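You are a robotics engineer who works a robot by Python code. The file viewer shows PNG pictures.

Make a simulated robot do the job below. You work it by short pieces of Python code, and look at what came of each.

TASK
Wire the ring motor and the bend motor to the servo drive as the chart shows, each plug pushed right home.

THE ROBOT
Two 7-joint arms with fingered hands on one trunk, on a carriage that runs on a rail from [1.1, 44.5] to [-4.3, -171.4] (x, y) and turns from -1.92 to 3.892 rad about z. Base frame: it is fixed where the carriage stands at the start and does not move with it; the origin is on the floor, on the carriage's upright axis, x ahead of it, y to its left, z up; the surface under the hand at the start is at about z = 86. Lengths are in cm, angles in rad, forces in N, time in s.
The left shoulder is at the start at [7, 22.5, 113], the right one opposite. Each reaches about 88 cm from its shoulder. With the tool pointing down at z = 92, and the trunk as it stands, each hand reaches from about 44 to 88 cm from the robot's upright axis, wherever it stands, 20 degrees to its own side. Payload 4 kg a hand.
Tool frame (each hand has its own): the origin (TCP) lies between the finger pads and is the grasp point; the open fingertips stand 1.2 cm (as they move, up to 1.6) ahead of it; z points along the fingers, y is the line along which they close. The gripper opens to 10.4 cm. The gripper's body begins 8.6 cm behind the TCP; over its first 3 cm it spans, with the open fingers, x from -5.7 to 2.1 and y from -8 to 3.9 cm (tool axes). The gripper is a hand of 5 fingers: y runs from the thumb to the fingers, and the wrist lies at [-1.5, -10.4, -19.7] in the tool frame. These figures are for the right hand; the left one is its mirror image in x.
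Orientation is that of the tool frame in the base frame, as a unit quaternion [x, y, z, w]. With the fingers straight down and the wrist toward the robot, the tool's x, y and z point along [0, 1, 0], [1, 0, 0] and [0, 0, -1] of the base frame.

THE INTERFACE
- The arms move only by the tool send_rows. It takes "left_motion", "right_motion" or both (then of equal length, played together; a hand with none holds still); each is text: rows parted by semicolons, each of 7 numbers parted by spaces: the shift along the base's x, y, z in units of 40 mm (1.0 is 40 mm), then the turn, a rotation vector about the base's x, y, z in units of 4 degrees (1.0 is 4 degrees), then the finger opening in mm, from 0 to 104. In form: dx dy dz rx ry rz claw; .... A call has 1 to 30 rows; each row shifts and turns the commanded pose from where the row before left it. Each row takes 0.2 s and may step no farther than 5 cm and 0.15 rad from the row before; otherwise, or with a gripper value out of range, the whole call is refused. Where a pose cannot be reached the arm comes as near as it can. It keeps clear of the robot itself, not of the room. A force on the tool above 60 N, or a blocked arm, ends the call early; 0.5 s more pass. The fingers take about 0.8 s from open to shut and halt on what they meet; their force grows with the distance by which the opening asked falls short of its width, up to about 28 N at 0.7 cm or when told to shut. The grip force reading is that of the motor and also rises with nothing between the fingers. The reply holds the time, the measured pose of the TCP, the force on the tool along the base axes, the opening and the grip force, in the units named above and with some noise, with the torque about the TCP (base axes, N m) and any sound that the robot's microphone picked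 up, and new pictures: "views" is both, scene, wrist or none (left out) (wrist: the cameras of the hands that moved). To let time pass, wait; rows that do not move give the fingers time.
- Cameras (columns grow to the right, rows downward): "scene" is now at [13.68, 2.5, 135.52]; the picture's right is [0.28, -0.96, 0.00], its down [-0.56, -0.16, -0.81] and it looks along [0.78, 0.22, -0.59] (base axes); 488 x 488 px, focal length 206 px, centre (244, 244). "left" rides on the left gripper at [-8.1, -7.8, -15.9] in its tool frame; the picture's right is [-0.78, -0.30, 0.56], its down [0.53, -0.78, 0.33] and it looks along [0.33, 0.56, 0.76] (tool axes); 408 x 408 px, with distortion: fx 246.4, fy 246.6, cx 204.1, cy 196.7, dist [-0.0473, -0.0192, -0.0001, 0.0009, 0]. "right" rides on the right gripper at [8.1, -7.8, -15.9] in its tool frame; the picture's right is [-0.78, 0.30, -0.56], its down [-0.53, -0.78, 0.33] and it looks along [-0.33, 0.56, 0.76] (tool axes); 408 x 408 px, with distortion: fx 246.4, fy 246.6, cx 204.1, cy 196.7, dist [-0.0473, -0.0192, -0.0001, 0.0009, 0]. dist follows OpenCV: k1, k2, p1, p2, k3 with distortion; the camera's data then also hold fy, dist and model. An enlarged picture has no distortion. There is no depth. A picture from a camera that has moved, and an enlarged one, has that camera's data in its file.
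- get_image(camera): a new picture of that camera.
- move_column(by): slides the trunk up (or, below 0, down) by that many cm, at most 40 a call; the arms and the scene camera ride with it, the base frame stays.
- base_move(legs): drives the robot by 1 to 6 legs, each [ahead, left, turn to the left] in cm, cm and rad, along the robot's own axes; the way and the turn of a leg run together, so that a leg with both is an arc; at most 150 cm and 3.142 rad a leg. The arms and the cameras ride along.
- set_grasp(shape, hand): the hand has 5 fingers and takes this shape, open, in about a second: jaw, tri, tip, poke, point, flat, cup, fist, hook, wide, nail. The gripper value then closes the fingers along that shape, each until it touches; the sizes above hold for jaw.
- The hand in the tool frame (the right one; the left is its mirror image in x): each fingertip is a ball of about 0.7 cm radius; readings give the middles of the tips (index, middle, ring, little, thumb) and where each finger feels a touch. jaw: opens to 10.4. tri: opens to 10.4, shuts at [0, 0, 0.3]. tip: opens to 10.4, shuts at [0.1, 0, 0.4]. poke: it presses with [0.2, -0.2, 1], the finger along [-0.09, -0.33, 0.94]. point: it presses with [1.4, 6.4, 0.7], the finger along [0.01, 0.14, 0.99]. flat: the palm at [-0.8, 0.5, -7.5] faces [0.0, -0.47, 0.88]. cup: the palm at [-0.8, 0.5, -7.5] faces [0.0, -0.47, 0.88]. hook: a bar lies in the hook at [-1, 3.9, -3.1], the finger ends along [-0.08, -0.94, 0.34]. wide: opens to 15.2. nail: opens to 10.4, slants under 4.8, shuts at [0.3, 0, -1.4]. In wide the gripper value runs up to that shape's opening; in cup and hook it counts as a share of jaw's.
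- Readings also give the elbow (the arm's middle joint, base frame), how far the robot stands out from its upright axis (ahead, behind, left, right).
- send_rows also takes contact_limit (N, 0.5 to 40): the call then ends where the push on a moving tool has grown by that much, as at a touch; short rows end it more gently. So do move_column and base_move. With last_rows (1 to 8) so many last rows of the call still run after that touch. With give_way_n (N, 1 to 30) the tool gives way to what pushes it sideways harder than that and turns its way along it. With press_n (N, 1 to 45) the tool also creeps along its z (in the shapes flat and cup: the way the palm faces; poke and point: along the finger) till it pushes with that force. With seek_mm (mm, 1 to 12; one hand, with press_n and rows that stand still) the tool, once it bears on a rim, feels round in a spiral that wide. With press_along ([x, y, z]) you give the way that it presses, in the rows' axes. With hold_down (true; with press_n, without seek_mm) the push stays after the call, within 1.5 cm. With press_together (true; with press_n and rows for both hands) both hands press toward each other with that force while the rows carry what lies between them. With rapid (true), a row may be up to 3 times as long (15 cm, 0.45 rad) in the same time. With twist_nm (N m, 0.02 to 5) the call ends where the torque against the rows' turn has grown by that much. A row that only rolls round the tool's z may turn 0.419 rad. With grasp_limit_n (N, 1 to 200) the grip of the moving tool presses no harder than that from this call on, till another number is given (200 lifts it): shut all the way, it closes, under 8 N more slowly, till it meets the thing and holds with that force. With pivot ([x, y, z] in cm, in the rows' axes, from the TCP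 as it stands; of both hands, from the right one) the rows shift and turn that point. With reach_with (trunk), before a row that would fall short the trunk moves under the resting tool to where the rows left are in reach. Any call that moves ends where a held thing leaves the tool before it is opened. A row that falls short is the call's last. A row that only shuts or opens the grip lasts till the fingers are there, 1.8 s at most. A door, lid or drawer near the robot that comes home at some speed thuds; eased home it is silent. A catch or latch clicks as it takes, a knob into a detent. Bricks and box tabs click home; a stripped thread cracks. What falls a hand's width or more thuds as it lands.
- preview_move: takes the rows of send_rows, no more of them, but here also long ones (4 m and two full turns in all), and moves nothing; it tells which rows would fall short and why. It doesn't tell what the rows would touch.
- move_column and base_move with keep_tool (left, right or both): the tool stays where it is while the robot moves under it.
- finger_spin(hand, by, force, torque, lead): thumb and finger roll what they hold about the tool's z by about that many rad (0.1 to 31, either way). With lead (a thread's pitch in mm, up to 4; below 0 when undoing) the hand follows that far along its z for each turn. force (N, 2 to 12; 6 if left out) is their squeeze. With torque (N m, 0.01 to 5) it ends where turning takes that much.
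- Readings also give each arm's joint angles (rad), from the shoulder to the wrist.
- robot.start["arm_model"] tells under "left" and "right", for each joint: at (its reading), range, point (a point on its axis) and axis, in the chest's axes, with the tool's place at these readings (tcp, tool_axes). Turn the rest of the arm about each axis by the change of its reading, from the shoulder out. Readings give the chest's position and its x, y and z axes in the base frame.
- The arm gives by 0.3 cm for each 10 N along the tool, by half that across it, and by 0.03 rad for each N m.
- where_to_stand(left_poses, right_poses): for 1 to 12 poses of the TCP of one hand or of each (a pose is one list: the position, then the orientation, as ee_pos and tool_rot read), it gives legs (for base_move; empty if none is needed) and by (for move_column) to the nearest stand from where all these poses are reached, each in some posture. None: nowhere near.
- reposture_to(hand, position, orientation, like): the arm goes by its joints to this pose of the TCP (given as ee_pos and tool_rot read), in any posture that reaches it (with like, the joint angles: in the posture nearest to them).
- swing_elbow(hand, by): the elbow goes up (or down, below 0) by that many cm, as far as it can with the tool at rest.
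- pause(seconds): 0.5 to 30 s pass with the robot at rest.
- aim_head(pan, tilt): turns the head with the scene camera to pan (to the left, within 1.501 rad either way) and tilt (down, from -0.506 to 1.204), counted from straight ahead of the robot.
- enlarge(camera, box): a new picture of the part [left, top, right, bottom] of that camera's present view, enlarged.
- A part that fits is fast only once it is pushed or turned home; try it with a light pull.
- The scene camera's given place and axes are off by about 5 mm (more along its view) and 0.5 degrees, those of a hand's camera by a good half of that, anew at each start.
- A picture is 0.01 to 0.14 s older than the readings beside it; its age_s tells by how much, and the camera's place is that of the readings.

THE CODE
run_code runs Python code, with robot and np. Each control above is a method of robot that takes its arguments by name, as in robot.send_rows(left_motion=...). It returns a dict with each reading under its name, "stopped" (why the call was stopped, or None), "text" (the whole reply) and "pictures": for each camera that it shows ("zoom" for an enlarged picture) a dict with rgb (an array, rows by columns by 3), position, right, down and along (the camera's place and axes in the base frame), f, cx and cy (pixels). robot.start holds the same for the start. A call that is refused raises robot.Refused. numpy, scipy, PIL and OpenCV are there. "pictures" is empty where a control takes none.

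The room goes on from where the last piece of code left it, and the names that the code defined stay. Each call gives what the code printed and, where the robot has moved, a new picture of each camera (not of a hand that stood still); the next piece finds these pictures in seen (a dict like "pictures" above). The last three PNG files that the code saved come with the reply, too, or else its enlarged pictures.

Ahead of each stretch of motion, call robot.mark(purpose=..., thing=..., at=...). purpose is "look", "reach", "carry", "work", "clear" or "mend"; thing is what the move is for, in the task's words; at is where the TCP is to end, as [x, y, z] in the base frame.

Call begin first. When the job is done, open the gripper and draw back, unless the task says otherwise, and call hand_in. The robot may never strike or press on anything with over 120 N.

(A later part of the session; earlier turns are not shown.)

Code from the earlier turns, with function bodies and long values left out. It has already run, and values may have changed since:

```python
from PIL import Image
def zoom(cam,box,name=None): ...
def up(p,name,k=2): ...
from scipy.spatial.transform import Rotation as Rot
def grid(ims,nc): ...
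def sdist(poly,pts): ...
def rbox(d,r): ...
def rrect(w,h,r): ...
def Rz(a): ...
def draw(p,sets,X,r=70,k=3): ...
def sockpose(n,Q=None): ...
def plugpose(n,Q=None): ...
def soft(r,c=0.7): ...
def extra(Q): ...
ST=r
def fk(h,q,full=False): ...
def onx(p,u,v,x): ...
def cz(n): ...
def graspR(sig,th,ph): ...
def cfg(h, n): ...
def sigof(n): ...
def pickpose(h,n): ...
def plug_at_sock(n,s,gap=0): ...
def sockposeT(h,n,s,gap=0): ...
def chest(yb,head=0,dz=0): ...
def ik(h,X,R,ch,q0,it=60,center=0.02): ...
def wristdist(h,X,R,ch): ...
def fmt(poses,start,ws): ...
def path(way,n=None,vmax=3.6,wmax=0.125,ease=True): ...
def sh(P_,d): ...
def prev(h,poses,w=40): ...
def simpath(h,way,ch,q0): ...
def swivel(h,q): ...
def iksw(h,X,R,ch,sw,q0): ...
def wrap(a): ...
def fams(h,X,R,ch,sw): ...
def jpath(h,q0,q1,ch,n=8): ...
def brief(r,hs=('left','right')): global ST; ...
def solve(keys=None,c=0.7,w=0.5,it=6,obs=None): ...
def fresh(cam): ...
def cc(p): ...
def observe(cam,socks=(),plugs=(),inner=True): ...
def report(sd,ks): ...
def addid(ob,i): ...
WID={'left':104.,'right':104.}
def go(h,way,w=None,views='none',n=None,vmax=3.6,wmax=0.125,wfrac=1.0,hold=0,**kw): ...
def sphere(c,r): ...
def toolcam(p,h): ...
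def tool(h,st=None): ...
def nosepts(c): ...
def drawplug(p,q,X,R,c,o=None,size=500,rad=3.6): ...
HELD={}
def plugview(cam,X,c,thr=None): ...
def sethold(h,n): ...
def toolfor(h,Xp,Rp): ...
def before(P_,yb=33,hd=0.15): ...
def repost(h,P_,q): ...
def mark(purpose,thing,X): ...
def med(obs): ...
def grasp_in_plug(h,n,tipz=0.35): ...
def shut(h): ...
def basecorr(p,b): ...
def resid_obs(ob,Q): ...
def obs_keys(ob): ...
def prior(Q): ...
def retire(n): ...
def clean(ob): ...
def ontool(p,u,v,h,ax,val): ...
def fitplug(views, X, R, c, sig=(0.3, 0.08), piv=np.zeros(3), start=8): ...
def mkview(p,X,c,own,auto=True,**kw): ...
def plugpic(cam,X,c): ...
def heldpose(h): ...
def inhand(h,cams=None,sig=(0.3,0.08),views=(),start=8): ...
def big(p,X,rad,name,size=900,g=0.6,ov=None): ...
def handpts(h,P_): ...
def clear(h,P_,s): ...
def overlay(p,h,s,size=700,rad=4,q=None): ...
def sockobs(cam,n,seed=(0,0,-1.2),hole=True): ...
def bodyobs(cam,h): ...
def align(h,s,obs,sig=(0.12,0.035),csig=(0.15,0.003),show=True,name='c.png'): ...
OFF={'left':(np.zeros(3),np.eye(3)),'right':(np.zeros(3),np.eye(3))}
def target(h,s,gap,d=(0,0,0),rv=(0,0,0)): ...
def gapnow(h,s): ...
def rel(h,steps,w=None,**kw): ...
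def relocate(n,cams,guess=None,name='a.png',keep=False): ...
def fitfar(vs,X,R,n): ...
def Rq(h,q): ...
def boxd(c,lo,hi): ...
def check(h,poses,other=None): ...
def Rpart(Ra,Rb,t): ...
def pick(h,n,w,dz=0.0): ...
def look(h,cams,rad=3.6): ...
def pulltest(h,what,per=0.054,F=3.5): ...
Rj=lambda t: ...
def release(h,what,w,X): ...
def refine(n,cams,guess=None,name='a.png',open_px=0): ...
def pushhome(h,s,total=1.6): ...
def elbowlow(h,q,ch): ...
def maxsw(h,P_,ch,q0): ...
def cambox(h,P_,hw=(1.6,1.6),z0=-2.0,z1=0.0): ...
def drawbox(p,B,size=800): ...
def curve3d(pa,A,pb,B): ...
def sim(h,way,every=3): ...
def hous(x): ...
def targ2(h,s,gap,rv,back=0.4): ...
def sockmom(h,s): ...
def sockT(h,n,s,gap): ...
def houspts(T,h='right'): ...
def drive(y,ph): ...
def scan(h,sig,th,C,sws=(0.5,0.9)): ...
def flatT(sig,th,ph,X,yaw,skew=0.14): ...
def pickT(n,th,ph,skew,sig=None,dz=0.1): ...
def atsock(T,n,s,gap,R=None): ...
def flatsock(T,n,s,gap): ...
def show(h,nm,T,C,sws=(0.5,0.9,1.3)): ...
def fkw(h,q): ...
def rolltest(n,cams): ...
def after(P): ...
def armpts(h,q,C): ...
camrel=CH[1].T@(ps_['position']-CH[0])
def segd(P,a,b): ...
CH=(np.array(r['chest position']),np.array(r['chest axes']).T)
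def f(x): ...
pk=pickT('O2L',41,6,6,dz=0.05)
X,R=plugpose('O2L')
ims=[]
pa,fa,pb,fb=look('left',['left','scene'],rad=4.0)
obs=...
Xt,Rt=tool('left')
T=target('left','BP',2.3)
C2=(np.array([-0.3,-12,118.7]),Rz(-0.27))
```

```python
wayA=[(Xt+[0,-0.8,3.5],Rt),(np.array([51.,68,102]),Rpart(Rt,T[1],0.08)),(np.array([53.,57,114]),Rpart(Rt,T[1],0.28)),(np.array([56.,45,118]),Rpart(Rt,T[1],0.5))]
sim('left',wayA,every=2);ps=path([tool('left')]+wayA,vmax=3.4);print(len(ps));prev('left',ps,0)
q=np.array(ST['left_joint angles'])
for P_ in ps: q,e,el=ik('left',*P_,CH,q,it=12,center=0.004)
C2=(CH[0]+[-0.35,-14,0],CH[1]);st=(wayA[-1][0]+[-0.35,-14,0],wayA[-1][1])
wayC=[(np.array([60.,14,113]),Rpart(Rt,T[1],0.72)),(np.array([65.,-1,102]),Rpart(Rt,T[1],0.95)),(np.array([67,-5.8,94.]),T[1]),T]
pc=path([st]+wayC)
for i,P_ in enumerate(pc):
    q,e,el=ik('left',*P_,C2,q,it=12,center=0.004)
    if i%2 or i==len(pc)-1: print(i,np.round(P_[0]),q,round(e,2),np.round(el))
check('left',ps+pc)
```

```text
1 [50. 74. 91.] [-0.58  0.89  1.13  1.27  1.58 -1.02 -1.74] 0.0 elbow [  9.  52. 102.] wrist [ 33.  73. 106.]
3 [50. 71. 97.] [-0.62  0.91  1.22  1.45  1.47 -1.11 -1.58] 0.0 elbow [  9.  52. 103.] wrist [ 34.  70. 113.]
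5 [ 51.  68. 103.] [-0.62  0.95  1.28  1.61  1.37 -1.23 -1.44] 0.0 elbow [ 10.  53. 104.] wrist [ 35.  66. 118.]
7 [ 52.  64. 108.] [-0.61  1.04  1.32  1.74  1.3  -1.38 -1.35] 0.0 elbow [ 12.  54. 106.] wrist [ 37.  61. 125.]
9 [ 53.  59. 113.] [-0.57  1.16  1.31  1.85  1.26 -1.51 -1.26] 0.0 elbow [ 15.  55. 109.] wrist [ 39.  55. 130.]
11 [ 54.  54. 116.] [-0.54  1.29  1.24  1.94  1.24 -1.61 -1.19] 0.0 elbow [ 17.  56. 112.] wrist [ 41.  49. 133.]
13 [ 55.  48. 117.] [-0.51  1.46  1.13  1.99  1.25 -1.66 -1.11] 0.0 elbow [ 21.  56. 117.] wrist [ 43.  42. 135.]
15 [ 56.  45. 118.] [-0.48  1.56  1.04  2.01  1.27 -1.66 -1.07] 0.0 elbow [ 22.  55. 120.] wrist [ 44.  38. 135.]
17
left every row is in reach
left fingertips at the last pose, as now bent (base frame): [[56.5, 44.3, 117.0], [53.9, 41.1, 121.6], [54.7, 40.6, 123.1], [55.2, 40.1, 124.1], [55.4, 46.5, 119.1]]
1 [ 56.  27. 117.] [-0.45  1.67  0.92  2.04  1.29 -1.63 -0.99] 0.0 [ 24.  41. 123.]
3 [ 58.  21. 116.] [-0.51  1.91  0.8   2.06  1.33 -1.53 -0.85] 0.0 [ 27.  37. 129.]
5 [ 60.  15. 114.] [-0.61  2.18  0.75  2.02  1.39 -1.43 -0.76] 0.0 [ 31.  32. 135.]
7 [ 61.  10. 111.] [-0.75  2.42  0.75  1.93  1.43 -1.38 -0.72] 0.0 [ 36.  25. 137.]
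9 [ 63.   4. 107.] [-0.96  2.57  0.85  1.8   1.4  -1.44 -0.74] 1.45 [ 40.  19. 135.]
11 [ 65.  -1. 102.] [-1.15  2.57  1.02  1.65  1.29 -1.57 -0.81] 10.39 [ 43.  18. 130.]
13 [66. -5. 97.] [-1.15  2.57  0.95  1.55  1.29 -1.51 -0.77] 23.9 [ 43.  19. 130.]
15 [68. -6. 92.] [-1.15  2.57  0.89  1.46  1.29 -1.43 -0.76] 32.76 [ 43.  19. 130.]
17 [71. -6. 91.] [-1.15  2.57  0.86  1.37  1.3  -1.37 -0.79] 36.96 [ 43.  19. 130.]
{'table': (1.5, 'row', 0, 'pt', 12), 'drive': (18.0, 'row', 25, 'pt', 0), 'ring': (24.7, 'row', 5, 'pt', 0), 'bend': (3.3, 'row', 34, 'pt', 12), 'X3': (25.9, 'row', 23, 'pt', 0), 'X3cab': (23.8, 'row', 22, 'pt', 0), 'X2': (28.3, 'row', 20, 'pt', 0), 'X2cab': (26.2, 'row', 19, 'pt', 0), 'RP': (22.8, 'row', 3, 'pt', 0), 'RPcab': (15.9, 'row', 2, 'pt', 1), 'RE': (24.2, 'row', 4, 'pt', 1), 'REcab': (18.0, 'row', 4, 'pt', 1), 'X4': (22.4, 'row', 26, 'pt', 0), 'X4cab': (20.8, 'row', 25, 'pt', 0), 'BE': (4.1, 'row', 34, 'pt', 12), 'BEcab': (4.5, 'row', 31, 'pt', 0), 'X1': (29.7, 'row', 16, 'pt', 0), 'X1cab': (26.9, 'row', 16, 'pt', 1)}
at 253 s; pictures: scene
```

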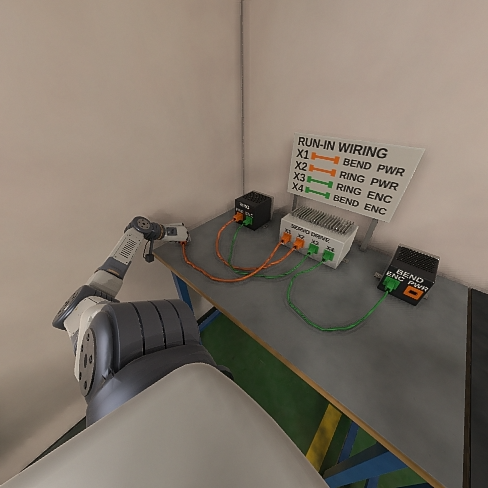

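```python
wayA=[(Xt+[0,-0.6,3.5],Rt),(np.array([51.,70,102]),Rpart(Rt,T[1],0.08)),(np.array([53.,64,114]),Rpart(Rt,T[1],0.25))]
ps=path([tool('left')]+wayA,vmax=3.4);q=np.array(ST['left_joint angles'])
for P_ in ps: q,e,el=ik('left',*P_,CH,q,it=12,center=0.004)
qa=q;print(qa,el)
C2=(CH[0]+[-0.35,-14,0],CH[1])
def fkC(h,q,C):
    x,R=fk(h,q);return C[0]+C[1]@x,C[1]@R
for Xb,f,sw in[((64,8,110),0.7,0.7),((64,12,114),0.6,0.7),((66,4,106),0.75,0.7)]:
    Tb=(np.array(Xb,float),Rpart(Rt,T[1],f));a,qb,e=fams('left',*Tb,C2,sw);print(Xb,qb,e)
    for u in np.linspace(0,1,7):
        q=qa+(qb-qa)*u;X,R=fkC('left',q,C2);el,low=elbowlow('left',q,C2);print('   ',np.round(X),'nose',R@HELD['left'][2][:,0],'elbow',np.round(el),round(low),'from X1',round(np.linalg.norm(X-[72.4,38.8,91])))
    wayC=[(np.array([67.5,-3.5,97.]),Rpart(Rt,T[1],0.93)),T];q=qb
    for i,P_ in enumerate(path([Tb]+wayC)):
        q,e,el=ik('left',*P_,C2,q,it=12,center=0.004)
        if i%3==2: print('     C',np.round(P_[0]),q,round(e,2),np.round(el))
```

```text
[-0.53  1.2   1.33  1.66  1.27 -1.53 -1.42] [ 15.7   55.26 109.46]
(64, 8, 110) [ 1.01  0.51 -0.5   1.84  0.31 -2.22 -1.37] 6.971029321923234e-09
    [ 53.  50. 114.] nose [0.72 0.67 0.16] elbow [ 15.  41. 109.] 101 from X1 32
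    [ 52.  48. 105.] nose [0.73 0.68 0.02] elbow [ 17.  39. 105.] 97 from X1 26
    [54. 43. 99.] nose [ 0.76  0.64 -0.1 ] elbow [ 20.  36. 101.] 93 from X1 20
    [57. 35. 96.] nose [ 0.81  0.56 -0.15] elbow [25. 32. 98.] 90 from X1 16
    [61. 26. 97.] nose [ 0.88  0.46 -0.13] elbow [31. 28. 98.] 90 from X1 18
    [ 63.  17. 102.] nose [ 0.93  0.35 -0.02] elbow [ 37.  23. 100.] 92 from X1 26
    [ 64.   8. 110.] nose [0.95 0.25 0.17] elbow [ 42.  18. 104.] 96 from X1 37
     C [ 65.   2. 104.] [ 1.27  0.6  -1.12  1.72  0.67 -2.01 -1.04] 0.86 [ 44.  19. 111.]
     C [68. -4. 97.] [ 1.27  0.41 -1.34  1.43  0.62 -1.91 -1.12] 0.0 [ 45.  13. 110.]
     C [71. -6. 91.] [ 1.25  0.24 -1.45  1.1   0.59 -1.74 -1.23] 0.0 [ 45.   7. 109.]
(64, 12, 114) [ 1.07  0.63 -0.42  1.86  0.46 -2.19 -1.26] 3.967804006921632e-15
    [ 53.  50. 114.] nose [0.72 0.67 0.16] elbow [ 15.  41. 109.] 101 from X1 32
    [ 53.  48. 107.] nose [0.73 0.68 0.03] elbow [ 17.  39. 105.] 97 from X1 27
    [ 55.  42. 102.] nose [ 0.76  0.65 -0.07] elbow [ 21.  37. 102.] 94 from X1 21
    [ 58.  35. 100.] nose [ 0.81  0.58 -0.11] elbow [ 26.  34. 100.] 92 from X1 17
    [ 61.  27. 102.] nose [ 0.86  0.5  -0.08] elbow [ 31.  30. 100.] 92 from X1 19
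    [ 64.  19. 107.] nose [0.91 0.42 0.02] elbow [ 37.  25. 102.] 95 from X1 26
    [ 64.  12. 114.] nose [0.92 0.35 0.2 ] elbow [ 41.  21. 107.] 99 from X1 36
     C [ 64.   6. 109.] [ 1.3   0.72 -1.02  1.81  0.75 -2.01 -0.97] 0.44 [ 42.  23. 113.]
     C [ 66.  -1. 101.] [ 1.32  0.54 -1.27  1.61  0.69 -1.95 -1.02] 0.0 [ 44.  17. 112.]
     C [69. -5. 94.] [ 1.29  0.34 -1.45  1.29  0.65 -1.82 -1.14] 0.0 [ 45.  10. 110.]
(66, 4, 106) [ 0.98  0.42 -0.58  1.72  0.2  -2.15 -1.41] 2.584547925861475e-11
    [ 53.  50. 114.] nose [0.72 0.67 0.16] elbow [ 15.  41. 109.] 101 from X1 32
    [ 52.  49. 104.] nose [ 0.72  0.7  -0.  ] elbow [ 17.  39. 104.] 96 from X1 26
    [54. 43. 96.] nose [ 0.74  0.66 -0.13] elbow [ 20.  36. 100.] 92 from X1 19
    [58. 35. 92.] nose [ 0.8   0.57 -0.2 ] elbow [25. 31. 97.] 89 from X1 15
    [62. 24. 92.] nose [ 0.87  0.46 -0.18] elbow [31. 26. 96.] 88 from X1 18
    [65. 14. 97.] nose [ 0.94  0.33 -0.06] elbow [37. 20. 98.] 90 from X1 27
    [ 66.   4. 106.] nose [0.97 0.2  0.15] elbow [ 42.  14. 103.] 95 from X1 38
     C [ 67.  -2. 100.] [ 1.1   0.41 -0.99  1.54  0.38 -2.01 -1.26] 1.7 [ 43.  13. 105.]
     C [70. -6. 92.] [ 1.12  0.25 -1.18  1.19  0.35 -1.85 -1.34] 0.0 [ 43.   8. 105.]
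at 253 s; pictures: none, as the robot has not moved
```

```python
Xp,Rp=heldpose('left');yaw0=np.arctan2(Rp[1,0],Rp[0,0]);print(yaw0)
Rf=Rz(-0.025-yaw0)@Rt
def trial(zt,xm,center,q0=None,verbose=True,y1=0.1):
    way=[(Xt+[0,-0.6,3.5],Rt),(np.array([52.,68,(zt+93)/2]),Rpart(Rt,Rf,0.2)),(np.array([xm-2.,52,zt]),Rpart(Rt,Rf,0.6)),(np.array([xm,32,zt]),Rf),(np.array([63.,10,zt-4]),Rpart(Rf,T[1],y1))]
    q=np.array(ST['left_joint angles']);ps=path([tool('left')]+way)
    for i,P_ in enumerate(ps):
        q,e,el=ik('left',*P_,CH,q,it=12,center=center)
        if verbose and (i%4==3 or i==len(ps)-1): print('   ',np.round(P_[0]),q,round(e,2),np.round(el))
    return ps
for zt,xm in[(100,58),(108,58),(114,60)]:
    print(zt,xm);ps=trial(zt,xm,0.004);print(len(ps));prev('left',ps[:30],0)
```

```text
0.9798292668480227
100 58
    [51. 70. 95.] [-0.55  0.91  1.18  1.34  1.59 -1.16 -1.74] 0.0 [ 10.  52. 102.]
    [55. 58. 99.] [-0.43  0.94  1.07  1.57  1.65 -1.33 -1.69] 0.0 [ 13.  52. 102.]
    [ 57.  44. 100.] [-0.31  0.96  0.83  1.77  1.71 -1.34 -1.66] 0.0 [ 15.  52. 101.]
    [ 58.  30. 100.] [-0.1   1.05  0.43  1.9   1.74 -1.22 -1.58] 0.0 [ 20.  52. 103.]
    [61. 17. 98.] [ 0.42  1.03 -0.26  1.99  1.38 -1.07 -1.22] 0.0 [ 28.  48. 103.]
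    [63. 10. 96.] [ 0.62  0.85 -0.5   1.92  1.15 -1.13 -1.1 ] 0.0 [ 33.  43. 101.]
24
left every row is in reach
left fingertips at the last pose, as now bent (base frame): [[62.9, 8.6, 95.7], [60.1, 10.4, 100.9], [60.9, 10.5, 102.5], [61.3, 10.4, 103.7], [63.5, 11.8, 96.0]]
108 58
    [51. 72. 96.] [-0.56  0.92  1.21  1.32  1.57 -1.16 -1.72] 0.0 [ 10.  52. 102.]
    [ 54.  62. 105.] [-0.47  1.02  1.21  1.5   1.62 -1.39 -1.62] 0.0 [ 13.  53. 104.]
    [ 56.  49. 108.] [-0.34  1.09  1.02  1.68  1.75 -1.43 -1.55] 0.0 [ 16.  54. 105.]
    [ 58.  36. 108.] [-0.21  1.18  0.71  1.85  1.87 -1.31 -1.51] 0.0 [ 19.  54. 107.]
    [ 60.  23. 107.] [-0.23  1.77  0.22  1.98  2.19 -0.63 -1.51] 0.0 [ 24.  54. 125.]
    [ 62.  12. 105.] [-0.67  2.19  0.47  1.96  2.15 -0.28 -1.26] 0.0 [ 33.  45. 134.]
    [ 63.  10. 104.] [-0.73  2.28  0.51  1.94  2.08 -0.24 -1.15] 0.0 [ 35.  43. 135.]
26
left every row is in reach
left fingertips at the last pose, as now bent (base frame): [[62.9, 8.6, 103.7], [60.1, 10.4, 108.9], [60.9, 10.4, 110.5], [61.3, 10.4, 111.7], [63.4, 11.8, 104.0]]
114 60
    [50. 72. 96.] [-0.57  0.92  1.22  1.32  1.56 -1.15 -1.71] 0.0 [ 10.  52. 102.]
    [ 53.  65. 107.] [-0.48  1.06  1.28  1.44  1.6  -1.41 -1.59] 0.0 [ 14.  54. 105.]
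    [ 58.  53. 114.] [-0.33  1.24  1.08  1.53  1.77 -1.46 -1.5 ] 0.0 [ 18.  55. 110.]
    [ 59.  40. 114.] [-0.23  1.33  0.8   1.7   1.95 -1.33 -1.49] 0.0 [ 21.  55. 112.]
    [ 61.  26. 114.] [-0.23  1.69  0.45  1.85  2.2  -0.9  -1.5 ] 0.0 [ 24.  55. 123.]
    [ 62.  14. 111.] [-0.55  2.1   0.56  1.92  2.21 -0.51 -1.29] 0.0 [ 30.  48. 133.]
    [ 63.  10. 110.] [-0.65  2.23  0.62  1.91  2.12 -0.43 -1.14] 0.0 [ 33.  44. 135.]
27
left every row is in reach
left fingertips at the last pose, as now bent (base frame): [[62.9, 8.6, 109.7], [60.1, 10.4, 115.0], [60.9, 10.5, 116.5], [61.3, 10.4, 117.7], [63.5, 11.8, 110.0]]
at 253 s; pictures: scene
```

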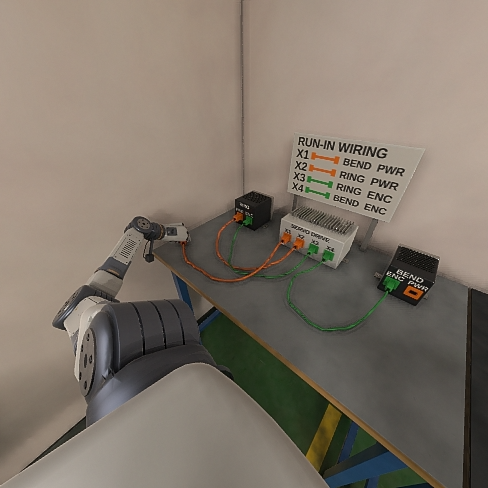

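```python
wayA=[(Xt+[0,-0.6,3.5],Rt),(np.array([52.,68,102]),Rpart(Rt,Rf,0.2)),(np.array([55.,57,111]),Rpart(Rt,Rf,0.65)),(np.array([57.,47,112]),Rf)]
ps=path([tool('left')]+wayA,vmax=3.4);print(len(ps));prev('left',ps,0)
for center in(0,0.004):
    q=np.array(ST['left_joint angles'])
    for P_ in ps: q,e,el=ik('left',*P_,CH,q,it=12,center=center)
    print(q,el)
    C2=(CH[0]+[-0.42,-17,0],CH[1]);st=(wayA[-1][0]+[-0.42,-17,0],Rf)
    wayC=[(np.array([59.,18,102]),Rf),(np.array([63.,5,97.5]),Rpart(Rf,T[1],0.15)),(np.array([66,-4,95.]),Rpart(Rf,T[1],0.6)),(np.array([68.5,-6.4,91.5]),T[1])]
    pc=path([st]+wayC)
    for i,P_ in enumerate(pc):
        q,e,el=ik('left',*P_,C2,q,it=12,center=center)
        if i%3==2 or i==len(pc)-1: print(i,np.round(P_[0]),q,round(e,2),np.round(el),round(elbowlow('left',q,C2)[1]))
check('left',ps+pc)
```

```text
15
left every row is in reach
left fingertips at the last pose, as now bent (base frame): [[56.9, 45.6, 111.9], [54.1, 48.1, 116.8], [54.9, 48.4, 118.4], [55.4, 48.6, 119.5], [57.5, 48.8, 111.7]]
[-0.66  1.36  1.14  1.46  2.19 -1.48 -1.87] [ 18.13  55.92 114.02]
2 [ 57.  26. 108.] [-0.7   1.32  1.04  1.6   2.18 -1.31 -1.87] 0.0 [ 17.  39. 113.] 106
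5 [ 59.  18. 102.] [-0.75  1.38  0.83  1.76  2.19 -0.97 -1.85] 0.0 [ 18.  39. 114.] 108
8 [62.  8. 98.] [-0.85  1.73  0.67  1.88  2.04 -0.58 -1.6 ] 0.0 [ 26.  37. 122.] 115
11 [64.  1. 97.] [-0.85  2.19  0.51  1.88  1.69 -0.42 -1.04] 0.0 [ 35.  28. 131.] 123
14 [66. -3. 95.] [-0.95  2.57  0.55  1.78  1.51 -0.63 -0.72] 0.33 [ 40.  17. 134.] 126
17 [67. -5. 94.] [-1.15  2.57  0.85  1.61  1.34 -1.12 -0.75] 10.46 [ 43.  16. 130.] 122
20 [68. -6. 92.] [-1.15  2.57  0.85  1.5   1.29 -1.33 -0.77] 25.39 [ 43.  16. 130.] 122
22 [68. -6. 92.] [-1.15  2.57  0.84  1.48  1.27 -1.38 -0.77] 29.53 [ 43.  16. 130.] 122
[-0.23  1.28  0.86  1.46  2.04 -1.6  -1.8 ] [ 20.09  54.84 110.65]
2 [ 57.  26. 108.] [-0.2   1.19  0.76  1.6   1.97 -1.49 -1.77] 0.0 [ 19.  37. 108.] 100
5 [ 59.  18. 102.] [-0.14  1.14  0.5   1.76  1.88 -1.25 -1.7 ] 0.0 [ 20.  36. 105.] 98
8 [62.  8. 98.] [ 0.32  1.23 -0.19  1.88  1.62 -1.02 -1.44] 0.0 [ 25.  35. 108.] 101
11 [64.  1. 97.] [ 0.74  0.99 -0.57  1.88  1.17 -1.29 -1.2 ] 0.0 [ 33.  29. 105.] 98
14 [66. -3. 95.] [ 0.99  0.75 -0.88  1.78  0.87 -1.57 -1.12] 0.0 [ 39.  22. 106.] 98
17 [67. -5. 94.] [ 1.13  0.56 -1.15  1.59  0.69 -1.74 -1.14] 0.0 [ 43.  15. 107.] 100
20 [68. -6. 92.] [ 1.2   0.41 -1.35  1.39  0.59 -1.82 -1.18] 0.0 [ 44.  10. 108.] 100
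22 [68. -6. 92.] [ 1.22  0.37 -1.41  1.32  0.57 -1.83 -1.2 ] 0.0 [ 44.   8. 108.] 101
{'table': (1.6, 'row', 0, 'pt', 12), 'drive': (14.7, 'row', 22, 'pt', 12), 'ring': (23.6, 'row', 6, 'pt', 0), 'bend': (5.9, 'row', 37, 'pt', 12), 'X3': (17.2, 'row', 20, 'pt', 12), 'X3cab': (12.9, 'row', 20, 'pt', 12), 'X2': (19.7, 'row', 19, 'pt', 12), 'X2cab': (16.2, 'row', 19, 'pt', 12), 'RP': (22.4, 'row', 4, 'pt', 0), 'RPcab': (15.8, 'row', 3, 'pt', 0), 'RE': (23.5, 'row', 5, 'pt', 0), 'REcab': (17.7, 'row', 5, 'pt', 0), 'X4': (14.6, 'row', 22, 'pt', 12), 'X4cab': (10.2, 'row', 21, 'pt', 12), 'BE': (5.2, 'row', 37, 'pt', 12), 'BEcab': (3.3, 'row', 27, 'pt', 0), 'X1': (22.9, 'row', 18, 'pt', 12), 'X1cab': (19.9, 'row', 18, 'pt', 12)}
at 253 s; pictures: scene
```

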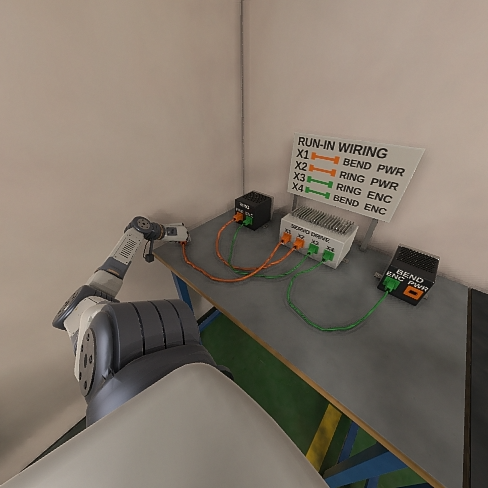

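```python
mark('carry','bend PWR cable (orange) plug to BEND PWR',T[0])
r=go('left',wayA,vmax=3.4)
fresh('scene');z=zoom('scene',(130,120,430,420));up(z,'a.png',2)
```

```text
t 256.4 stopped: None | robot [0.09, 2.66, -0.246] chest [0.09, 2.51, 118.41] out [56.1, 26.6, 73.7, 194.0]
  left pos [56.9, 47.02, 111.86] F [0.3, 0.2, 0.1] T [-0.01, -0.02, 0.01] w 1.57 grip 28.1 q [-0.672, 1.353, 1.155, 1.468, 2.185, -1.484, -1.864] elbow [17.98, 56.03, 113.8]
    tips [-0.02, 1.42, 0.48] [0.01, -1.85, 0.16]
  * left_touch [[-0.02, 1.16, 0.28], None, None, None, [-0.08, -1.28, 0.27]]
  * left joints allow a turn about the tool's z of [1.571, -1.571]
  rows 15 err [-0.31 -0.01 -0.08] [-0.002, 0.002, 0.002]
at 257 s; pictures: scene, left, a.png
```

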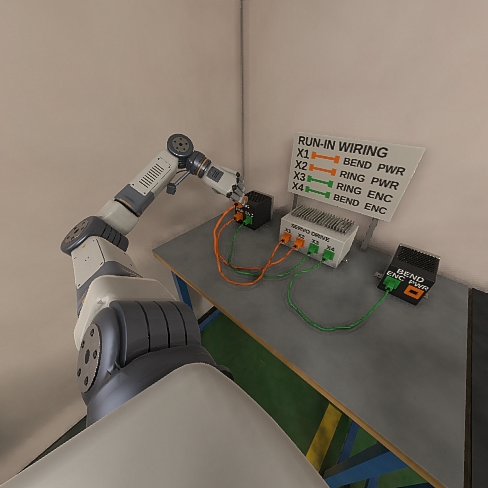

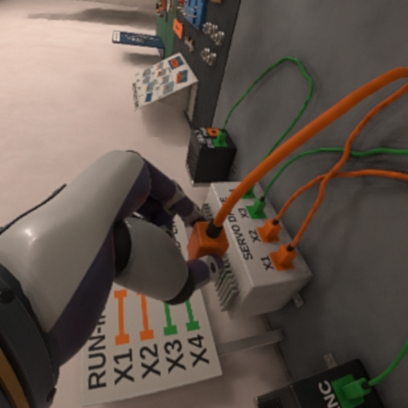

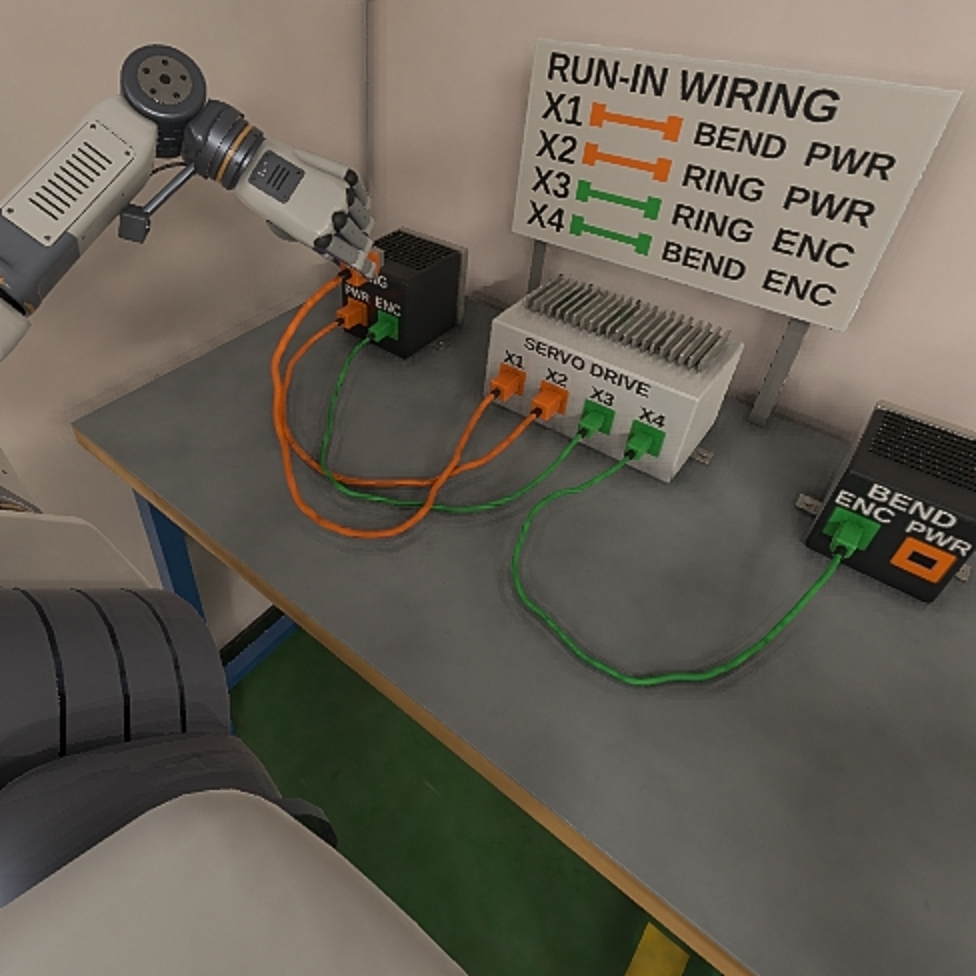

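```python
r=drive(-14.3,-0.246)
CH=(np.array(r['chest position']),np.array(r['chest axes']).T)
fresh('scene');z=zoom('scene',(130,120,430,420));up(z,'a.png',2)
q0=np.array(r['left_joint angles']);Xt,Rt=tool('left')
def simq(way,q,C=None,every=3,st=None):
    pc=path([st or tool('left')]+way)
    for i,P_ in enumerate(pc):
        q,e,el=ik('left',*P_,C or CH,q,it=12,center=0)
        if i%every==every-1 or i==len(pc)-1: print('   ',i,np.round(P_[0]),q,round(e,2),np.round(el),round(elbowlow('left',q,C or CH)[1]))
    return pc
for sw in(0.2,0.5,0.8):
    a,b,e=fams('left',Xt,Rt,CH,sw);print('sw',sw,b,np.round(elbowlow('left',b,CH)[0]));simq(wayC,b,every=4)
```

```text
t 258.9 stopped: None | robot [-0.3, -14.15, -0.25] chest [-0.33, -13.97, 118.56] out [54.8, 30.2, 81.4, 177.7]
  left pos [56.37, 30.63, 111.94] F [-0.5, 0.2, -0.7] T [0.0, -0.05, 0.03] w 1.57 grip 28.8 q [-0.672, 1.353, 1.155, 1.466, 2.185, -1.484, -1.864] elbow [17.55, 39.24, 113.7]
    tips [-0.02, 1.42, 0.48] [0.01, -1.85, 0.16]
  right pos [42.05, -56.24, 107.99] F [0.2, 0.6, 0.0] T [-0.02, 0.02, 0.0] w 3.88 grip 0.0 q [0.702, 1.41, -0.473, 2.244, 1.121, -1.201, 1.902] elbow [-1.91, -70.82, 115.15]
    tips [0.05, 2.63, 0.32] [0.01, -2.65, 0.32]
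  * left_touch [[0.01, 1.14, 0.36], None, None, None, [-0.07, -1.35, 0.23]]
sw 0.2 [ 0.51  0.95  0.73  1.47  1.55 -2.07 -1.68] [ 29.  31. 103.]
    3 [ 58.  24. 106.] [ 0.36  0.79  0.7   1.67  1.51 -1.91 -1.66] 0.0 [27. 28. 97.] 90
    7 [ 61.  12. 100.] [ 0.35  0.62  0.41  1.86  1.27 -1.72 -1.58] 0.0 [28. 23. 94.] 86
    11 [64.  2. 97.] [ 0.55  0.56 -0.08  1.88  0.87 -1.69 -1.44] 0.0 [33. 19. 95.] 87
    15 [66. -4. 95.] [ 0.8   0.45 -0.54  1.73  0.49 -1.85 -1.39] 0.0 [38. 14. 98.] 90
    19 [68. -6. 93.] [ 0.94  0.31 -0.87  1.44  0.23 -1.92 -1.44] 0.0 [ 41.   8. 100.] 92
    22 [68. -6. 92.] [ 0.97  0.26 -0.98  1.31  0.15 -1.93 -1.47] 0.0 [ 41.   6. 101.] 93
sw 0.5 [ 0.26  1.1   0.72  1.47  1.76 -1.86 -1.7 ] [ 25.  35. 105.]
    3 [ 58.  24. 106.] [ 0.19  0.92  0.66  1.67  1.66 -1.73 -1.66] 0.0 [ 24.  32. 100.] 92
    7 [ 61.  12. 100.] [ 0.26  0.81  0.31  1.86  1.42 -1.52 -1.53] 0.0 [26. 28. 97.] 89
    11 [64.  2. 97.] [ 0.58  0.73 -0.23  1.88  1.   -1.55 -1.33] 0.0 [33. 24. 98.] 90
    15 [66. -4. 95.] [ 0.87  0.54 -0.68  1.73  0.61 -1.78 -1.28] 0.0 [ 39.  16. 101.] 93
    19 [68. -6. 93.] [ 1.01  0.36 -1.    1.44  0.36 -1.9  -1.35] 0.0 [ 42.   9. 102.] 94
    22 [68. -6. 92.] [ 1.04  0.3  -1.1   1.31  0.28 -1.91 -1.38] 0.0 [ 42.   7. 103.] 95
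sw 0.8 [-0.08  1.24  0.81  1.47  1.97 -1.66 -1.76] [ 21.  38. 109.]
    3 [ 58.  24. 106.] [-0.11  1.13  0.67  1.67  1.89 -1.47 -1.72] 0.0 [ 20.  36. 105.] 97
    7 [ 61.  12. 100.] [ 0.11  1.19  0.12  1.86  1.7  -1.1  -1.53] 0.0 [ 23.  36. 106.] 99
    11 [64.  2. 97.] [ 0.72  0.95 -0.53  1.88  1.15 -1.32 -1.2 ] 0.0 [ 33.  29. 104.] 96
    15 [66. -4. 95.] [ 1.01  0.65 -0.9   1.73  0.76 -1.68 -1.16] 0.0 [ 40.  19. 105.] 97
    19 [68. -6. 93.] [ 1.12  0.42 -1.18  1.44  0.52 -1.85 -1.23] 0.0 [ 43.  11. 105.] 98
    22 [68. -6. 92.] [ 1.14  0.34 -1.28  1.31  0.45 -1.87 -1.27] 0.0 [ 43.   8. 106.] 98
at 260 s; pictures: scene, right, left, a.png
```

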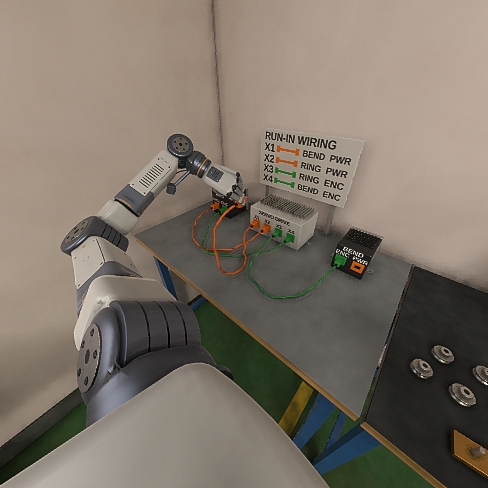

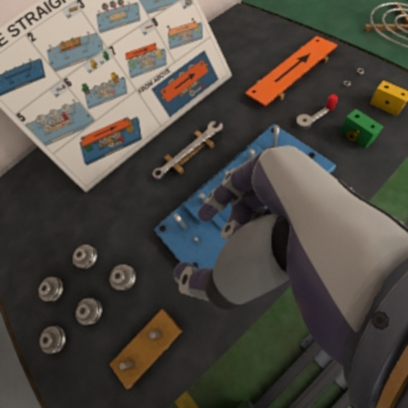

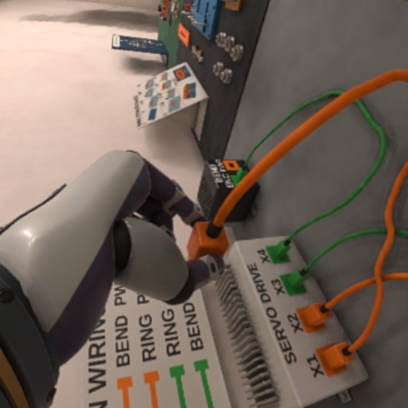

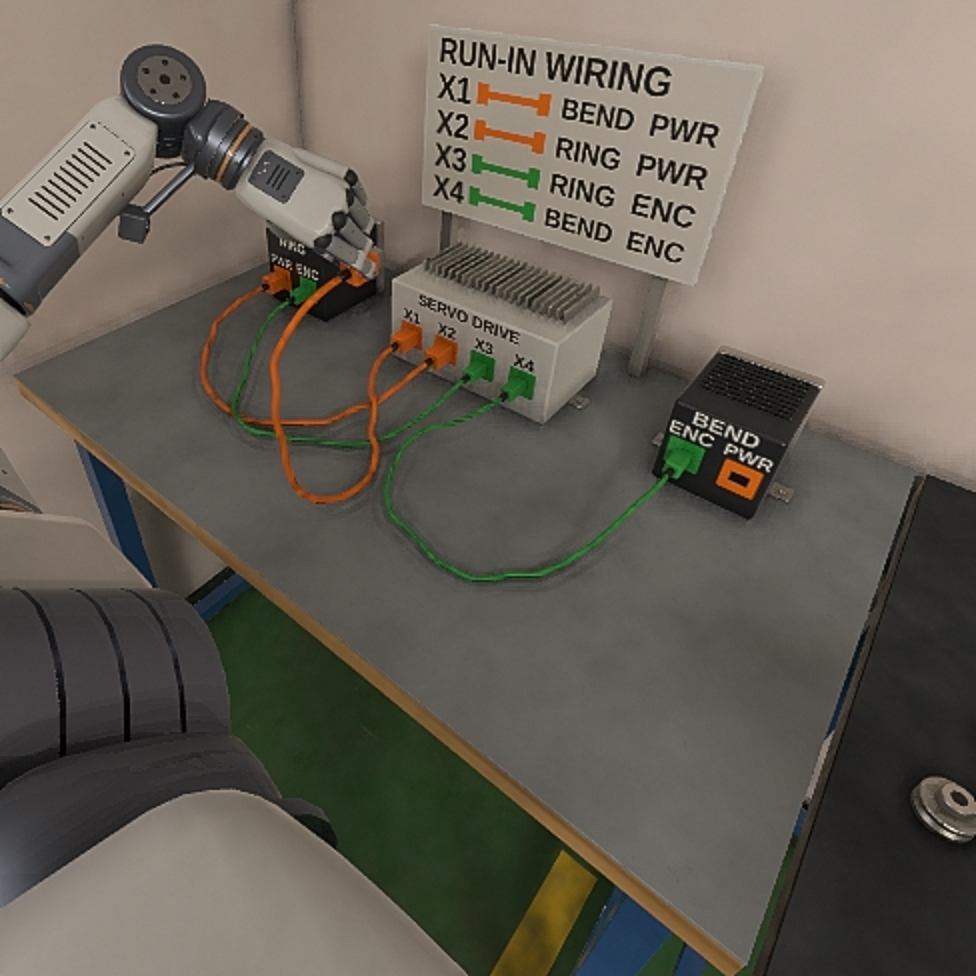

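```python
cam=CH[0]+CH[1]@camrel;tip=sockpose('BP')[0]+[-1,0.3,0.4]
wayC=[(np.array([59.5,18,106]),Rt),(np.array([64.,5,100]),Rpart(Rf,T[1],0.15)),(np.array([67.5,-4,95.5]),Rpart(Rf,T[1],0.62)),(np.array([69.8,-6.4,91.3]),T[1])]
for sw in(0.1,0.25,0.4):
    a,b,e=fams('left',Xt,Rt,CH,sw);print('sw',sw,b,np.round(elbowlow('left',b,CH)[0],1));q=b;mins=[]
    for P_ in path([(Xt,Rt)]+wayC+[T]):
        q,e,el=ik('left',*P_,CH,q,it=12,center=0);P,rr,_,E,W=armpts('left',q,CH)
        mins.append((round(float((boxd(P[:16],np.array([36,-20,80]),np.array([100,81,86]))-np.r_[[6]*7,8,8,[5]*7]).min()),1),round(float(q[5]),2),round(float(e),1)))
    d=segd(P,cam,tip);print('   clear',min(m[0] for m in mins),'q6',min(m[1] for m in mins),'err',max(m[2] for m in mins),'end',q,np.round(E),'view past forearm',round(d[8:16].min()-4.7,1))
```

```text
sw 0.1 [ 0.59  0.9   0.75  1.47  1.48 -2.14 -1.69] [ 30.7  29.7 102.6]
   clear 2.5 q6 -2.01 err 0.2 end [ 1.02  0.24 -1.02  1.18  0.19 -1.84 -1.47] [ 42.   5. 102.] view past forearm -0.6
sw 0.25 [ 0.48  0.97  0.73  1.47  1.59 -2.03 -1.68] [ 28.4  31.7 103.2]
   clear 2.6 q6 -2.01 err 0.0 end [ 1.03  0.24 -1.02  1.18  0.19 -1.84 -1.47] [ 42.   5. 102.] view past forearm -0.6
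sw 0.4 [ 0.35  1.05  0.72  1.47  1.69 -1.93 -1.69] [ 26.1  33.6 104.2]
   clear 4.5 q6 -1.91 err 0.0 end [ 1.06  0.26 -1.1   1.18  0.27 -1.83 -1.42] [ 42.   6. 103.] view past forearm -1.2
at 260 s; pictures: none, as the robot has not moved
```

```python
r=robot.swing_elbow(hand='left',by=-9);brief(r,['left'])
T4=target('left','BP',3.6)
wayC=wayC[:3]+[T4]
pc=simq(wayC,np.array(r['left_joint angles']),every=4);check('left',pc);prev('left',pc,0)
```

```text
t 261.8 stopped: None | robot [-0.3, -14.17, -0.25] chest [-0.42, -14.09, 118.54] out [54.7, 30.2, 81.4, 177.7]
  left pos [56.25, 30.56, 112.03] F [-0.2, 0.2, 0.0] T [-0.02, -0.04, 0.0] w 1.57 grip 27.7 q [0.267, 1.096, 0.717, 1.468, 1.763, -1.859, -1.705] elbow [24.82, 34.57, 104.85]
    tips [0.05, 1.53, 0.44] [0.01, -1.85, 0.16]
  * left_touch [[0.02, 1.02, 0.38], None, None, None, [0.04, -1.3, 0.28]]
    3 [ 58.  23. 108.] [ 0.25  0.98  0.6   1.68  1.69 -1.71 -1.6 ] 0.0 [ 25.  33. 101.] 94
    7 [ 62.  10. 103.] [ 0.37  0.89  0.19  1.85  1.44 -1.49 -1.45] 0.0 [ 28.  30. 100.] 92
    11 [65.  1. 98.] [ 0.69  0.77 -0.33  1.84  1.03 -1.54 -1.3 ] 0.0 [ 34.  24. 100.] 92
    15 [67. -4. 96.] [ 0.94  0.56 -0.74  1.67  0.65 -1.75 -1.28] 0.0 [ 40.  16. 102.] 94
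    19 [69. -6. 92.] [ 1.05  0.37 -1.05  1.38  0.4  -1.85 -1.34] 0.0 [ 42.   9. 103.] 95
    22 [70. -6. 91.] [ 1.07  0.3  -1.15  1.24  0.32 -1.86 -1.37] 0.0 [ 43.   7. 103.] 96
{'table': (1.8, 'row', 22, 'pt', 2), 'drive': (14.1, 'row', 7, 'pt', 12), 'ring': (33.9, 'row', 0, 'pt', 12), 'bend': (4.6, 'row', 22, 'pt', 12), 'X3': (19.0, 'row', 6, 'pt', 12), 'X3cab': (15.9, 'row', 5, 'pt', 12), 'X2': (21.6, 'row', 4, 'pt', 12), 'X2cab': (18.8, 'row', 3, 'pt', 12), 'RP': (41.2, 'row', 0, 'pt', 13), 'RPcab': (39.6, 'row', 0, 'pt', 13), 'RE': (37.0, 'row', 0, 'pt', 12), 'REcab': (34.8, 'row', 0, 'pt', 13), 'X4': (16.0, 'row', 7, 'pt', 12), 'X4cab': (13.1, 'row', 6, 'pt', 12), 'BE': (4.5, 'row', 22, 'pt', 12), 'BEcab': (4.2, 'row', 15, 'pt', 0), 'X1': (24.5, 'row', 2, 'pt', 12), 'X1cab': (21.7, 'row', 2, 'pt', 12)}
left every row is in reach
left fingertips at the last pose, as now bent (base frame): [[69.9, -6.5, 89.4], [66.7, -11.4, 92.3], [67.6, -12.9, 92.7], [68.1, -14.1, 92.9], [70.2, -6.2, 92.7]]
at 262 s; pictures: scene
```

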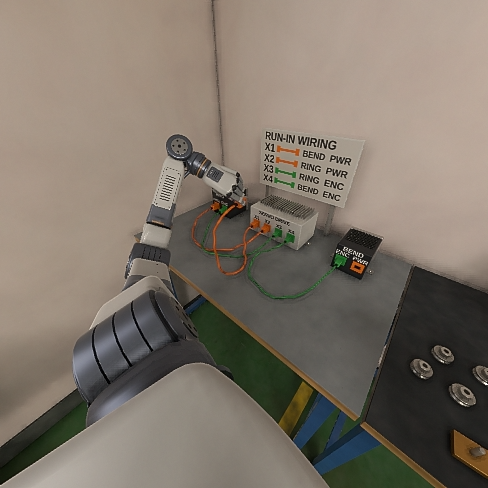

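```python
r2=robot.aim_head(pan=0.4,tilt=0.72)
r=go('left',wayC[:3],vmax=3.2)
fresh('scene');z=zoom('scene',(60,110,360,410));up(z,'c.png',2)
pa,fa,pb,fb=look('left',['left','scene'],rad=4.2)
```

```text
t 267.2 stopped: None | robot [-0.3, -14.17, -0.25] chest [-0.51, -14.16, 118.53] out [66.1, 30.2, 81.4, 177.7]
  left pos [67.46, -3.96, 95.63] F [-0.1, 0.8, -0.9] T [0.03, 0.01, -0.03] w 1.62 grip 28.0 q [0.965, 0.56, -0.778, 1.655, 0.661, -1.747, -1.271] elbow [40.33, 16.21, 102.85]
    tips [-0.09, 1.38, 0.37] [0.03, -1.76, 0.2]
  * left_touch [[-0.13, 1.09, 0.29], None, None, None, [0.07, -1.3, 0.26]]
  * left joints allow a turn about the tool's z of [2.618, -3.316]
  rows 18 err [-0.1  -0.16 -0.1 ] [-0.003, 0.002, -0.004]
at 267 s; pictures: scene, left, c.png, a.png, b.png
```

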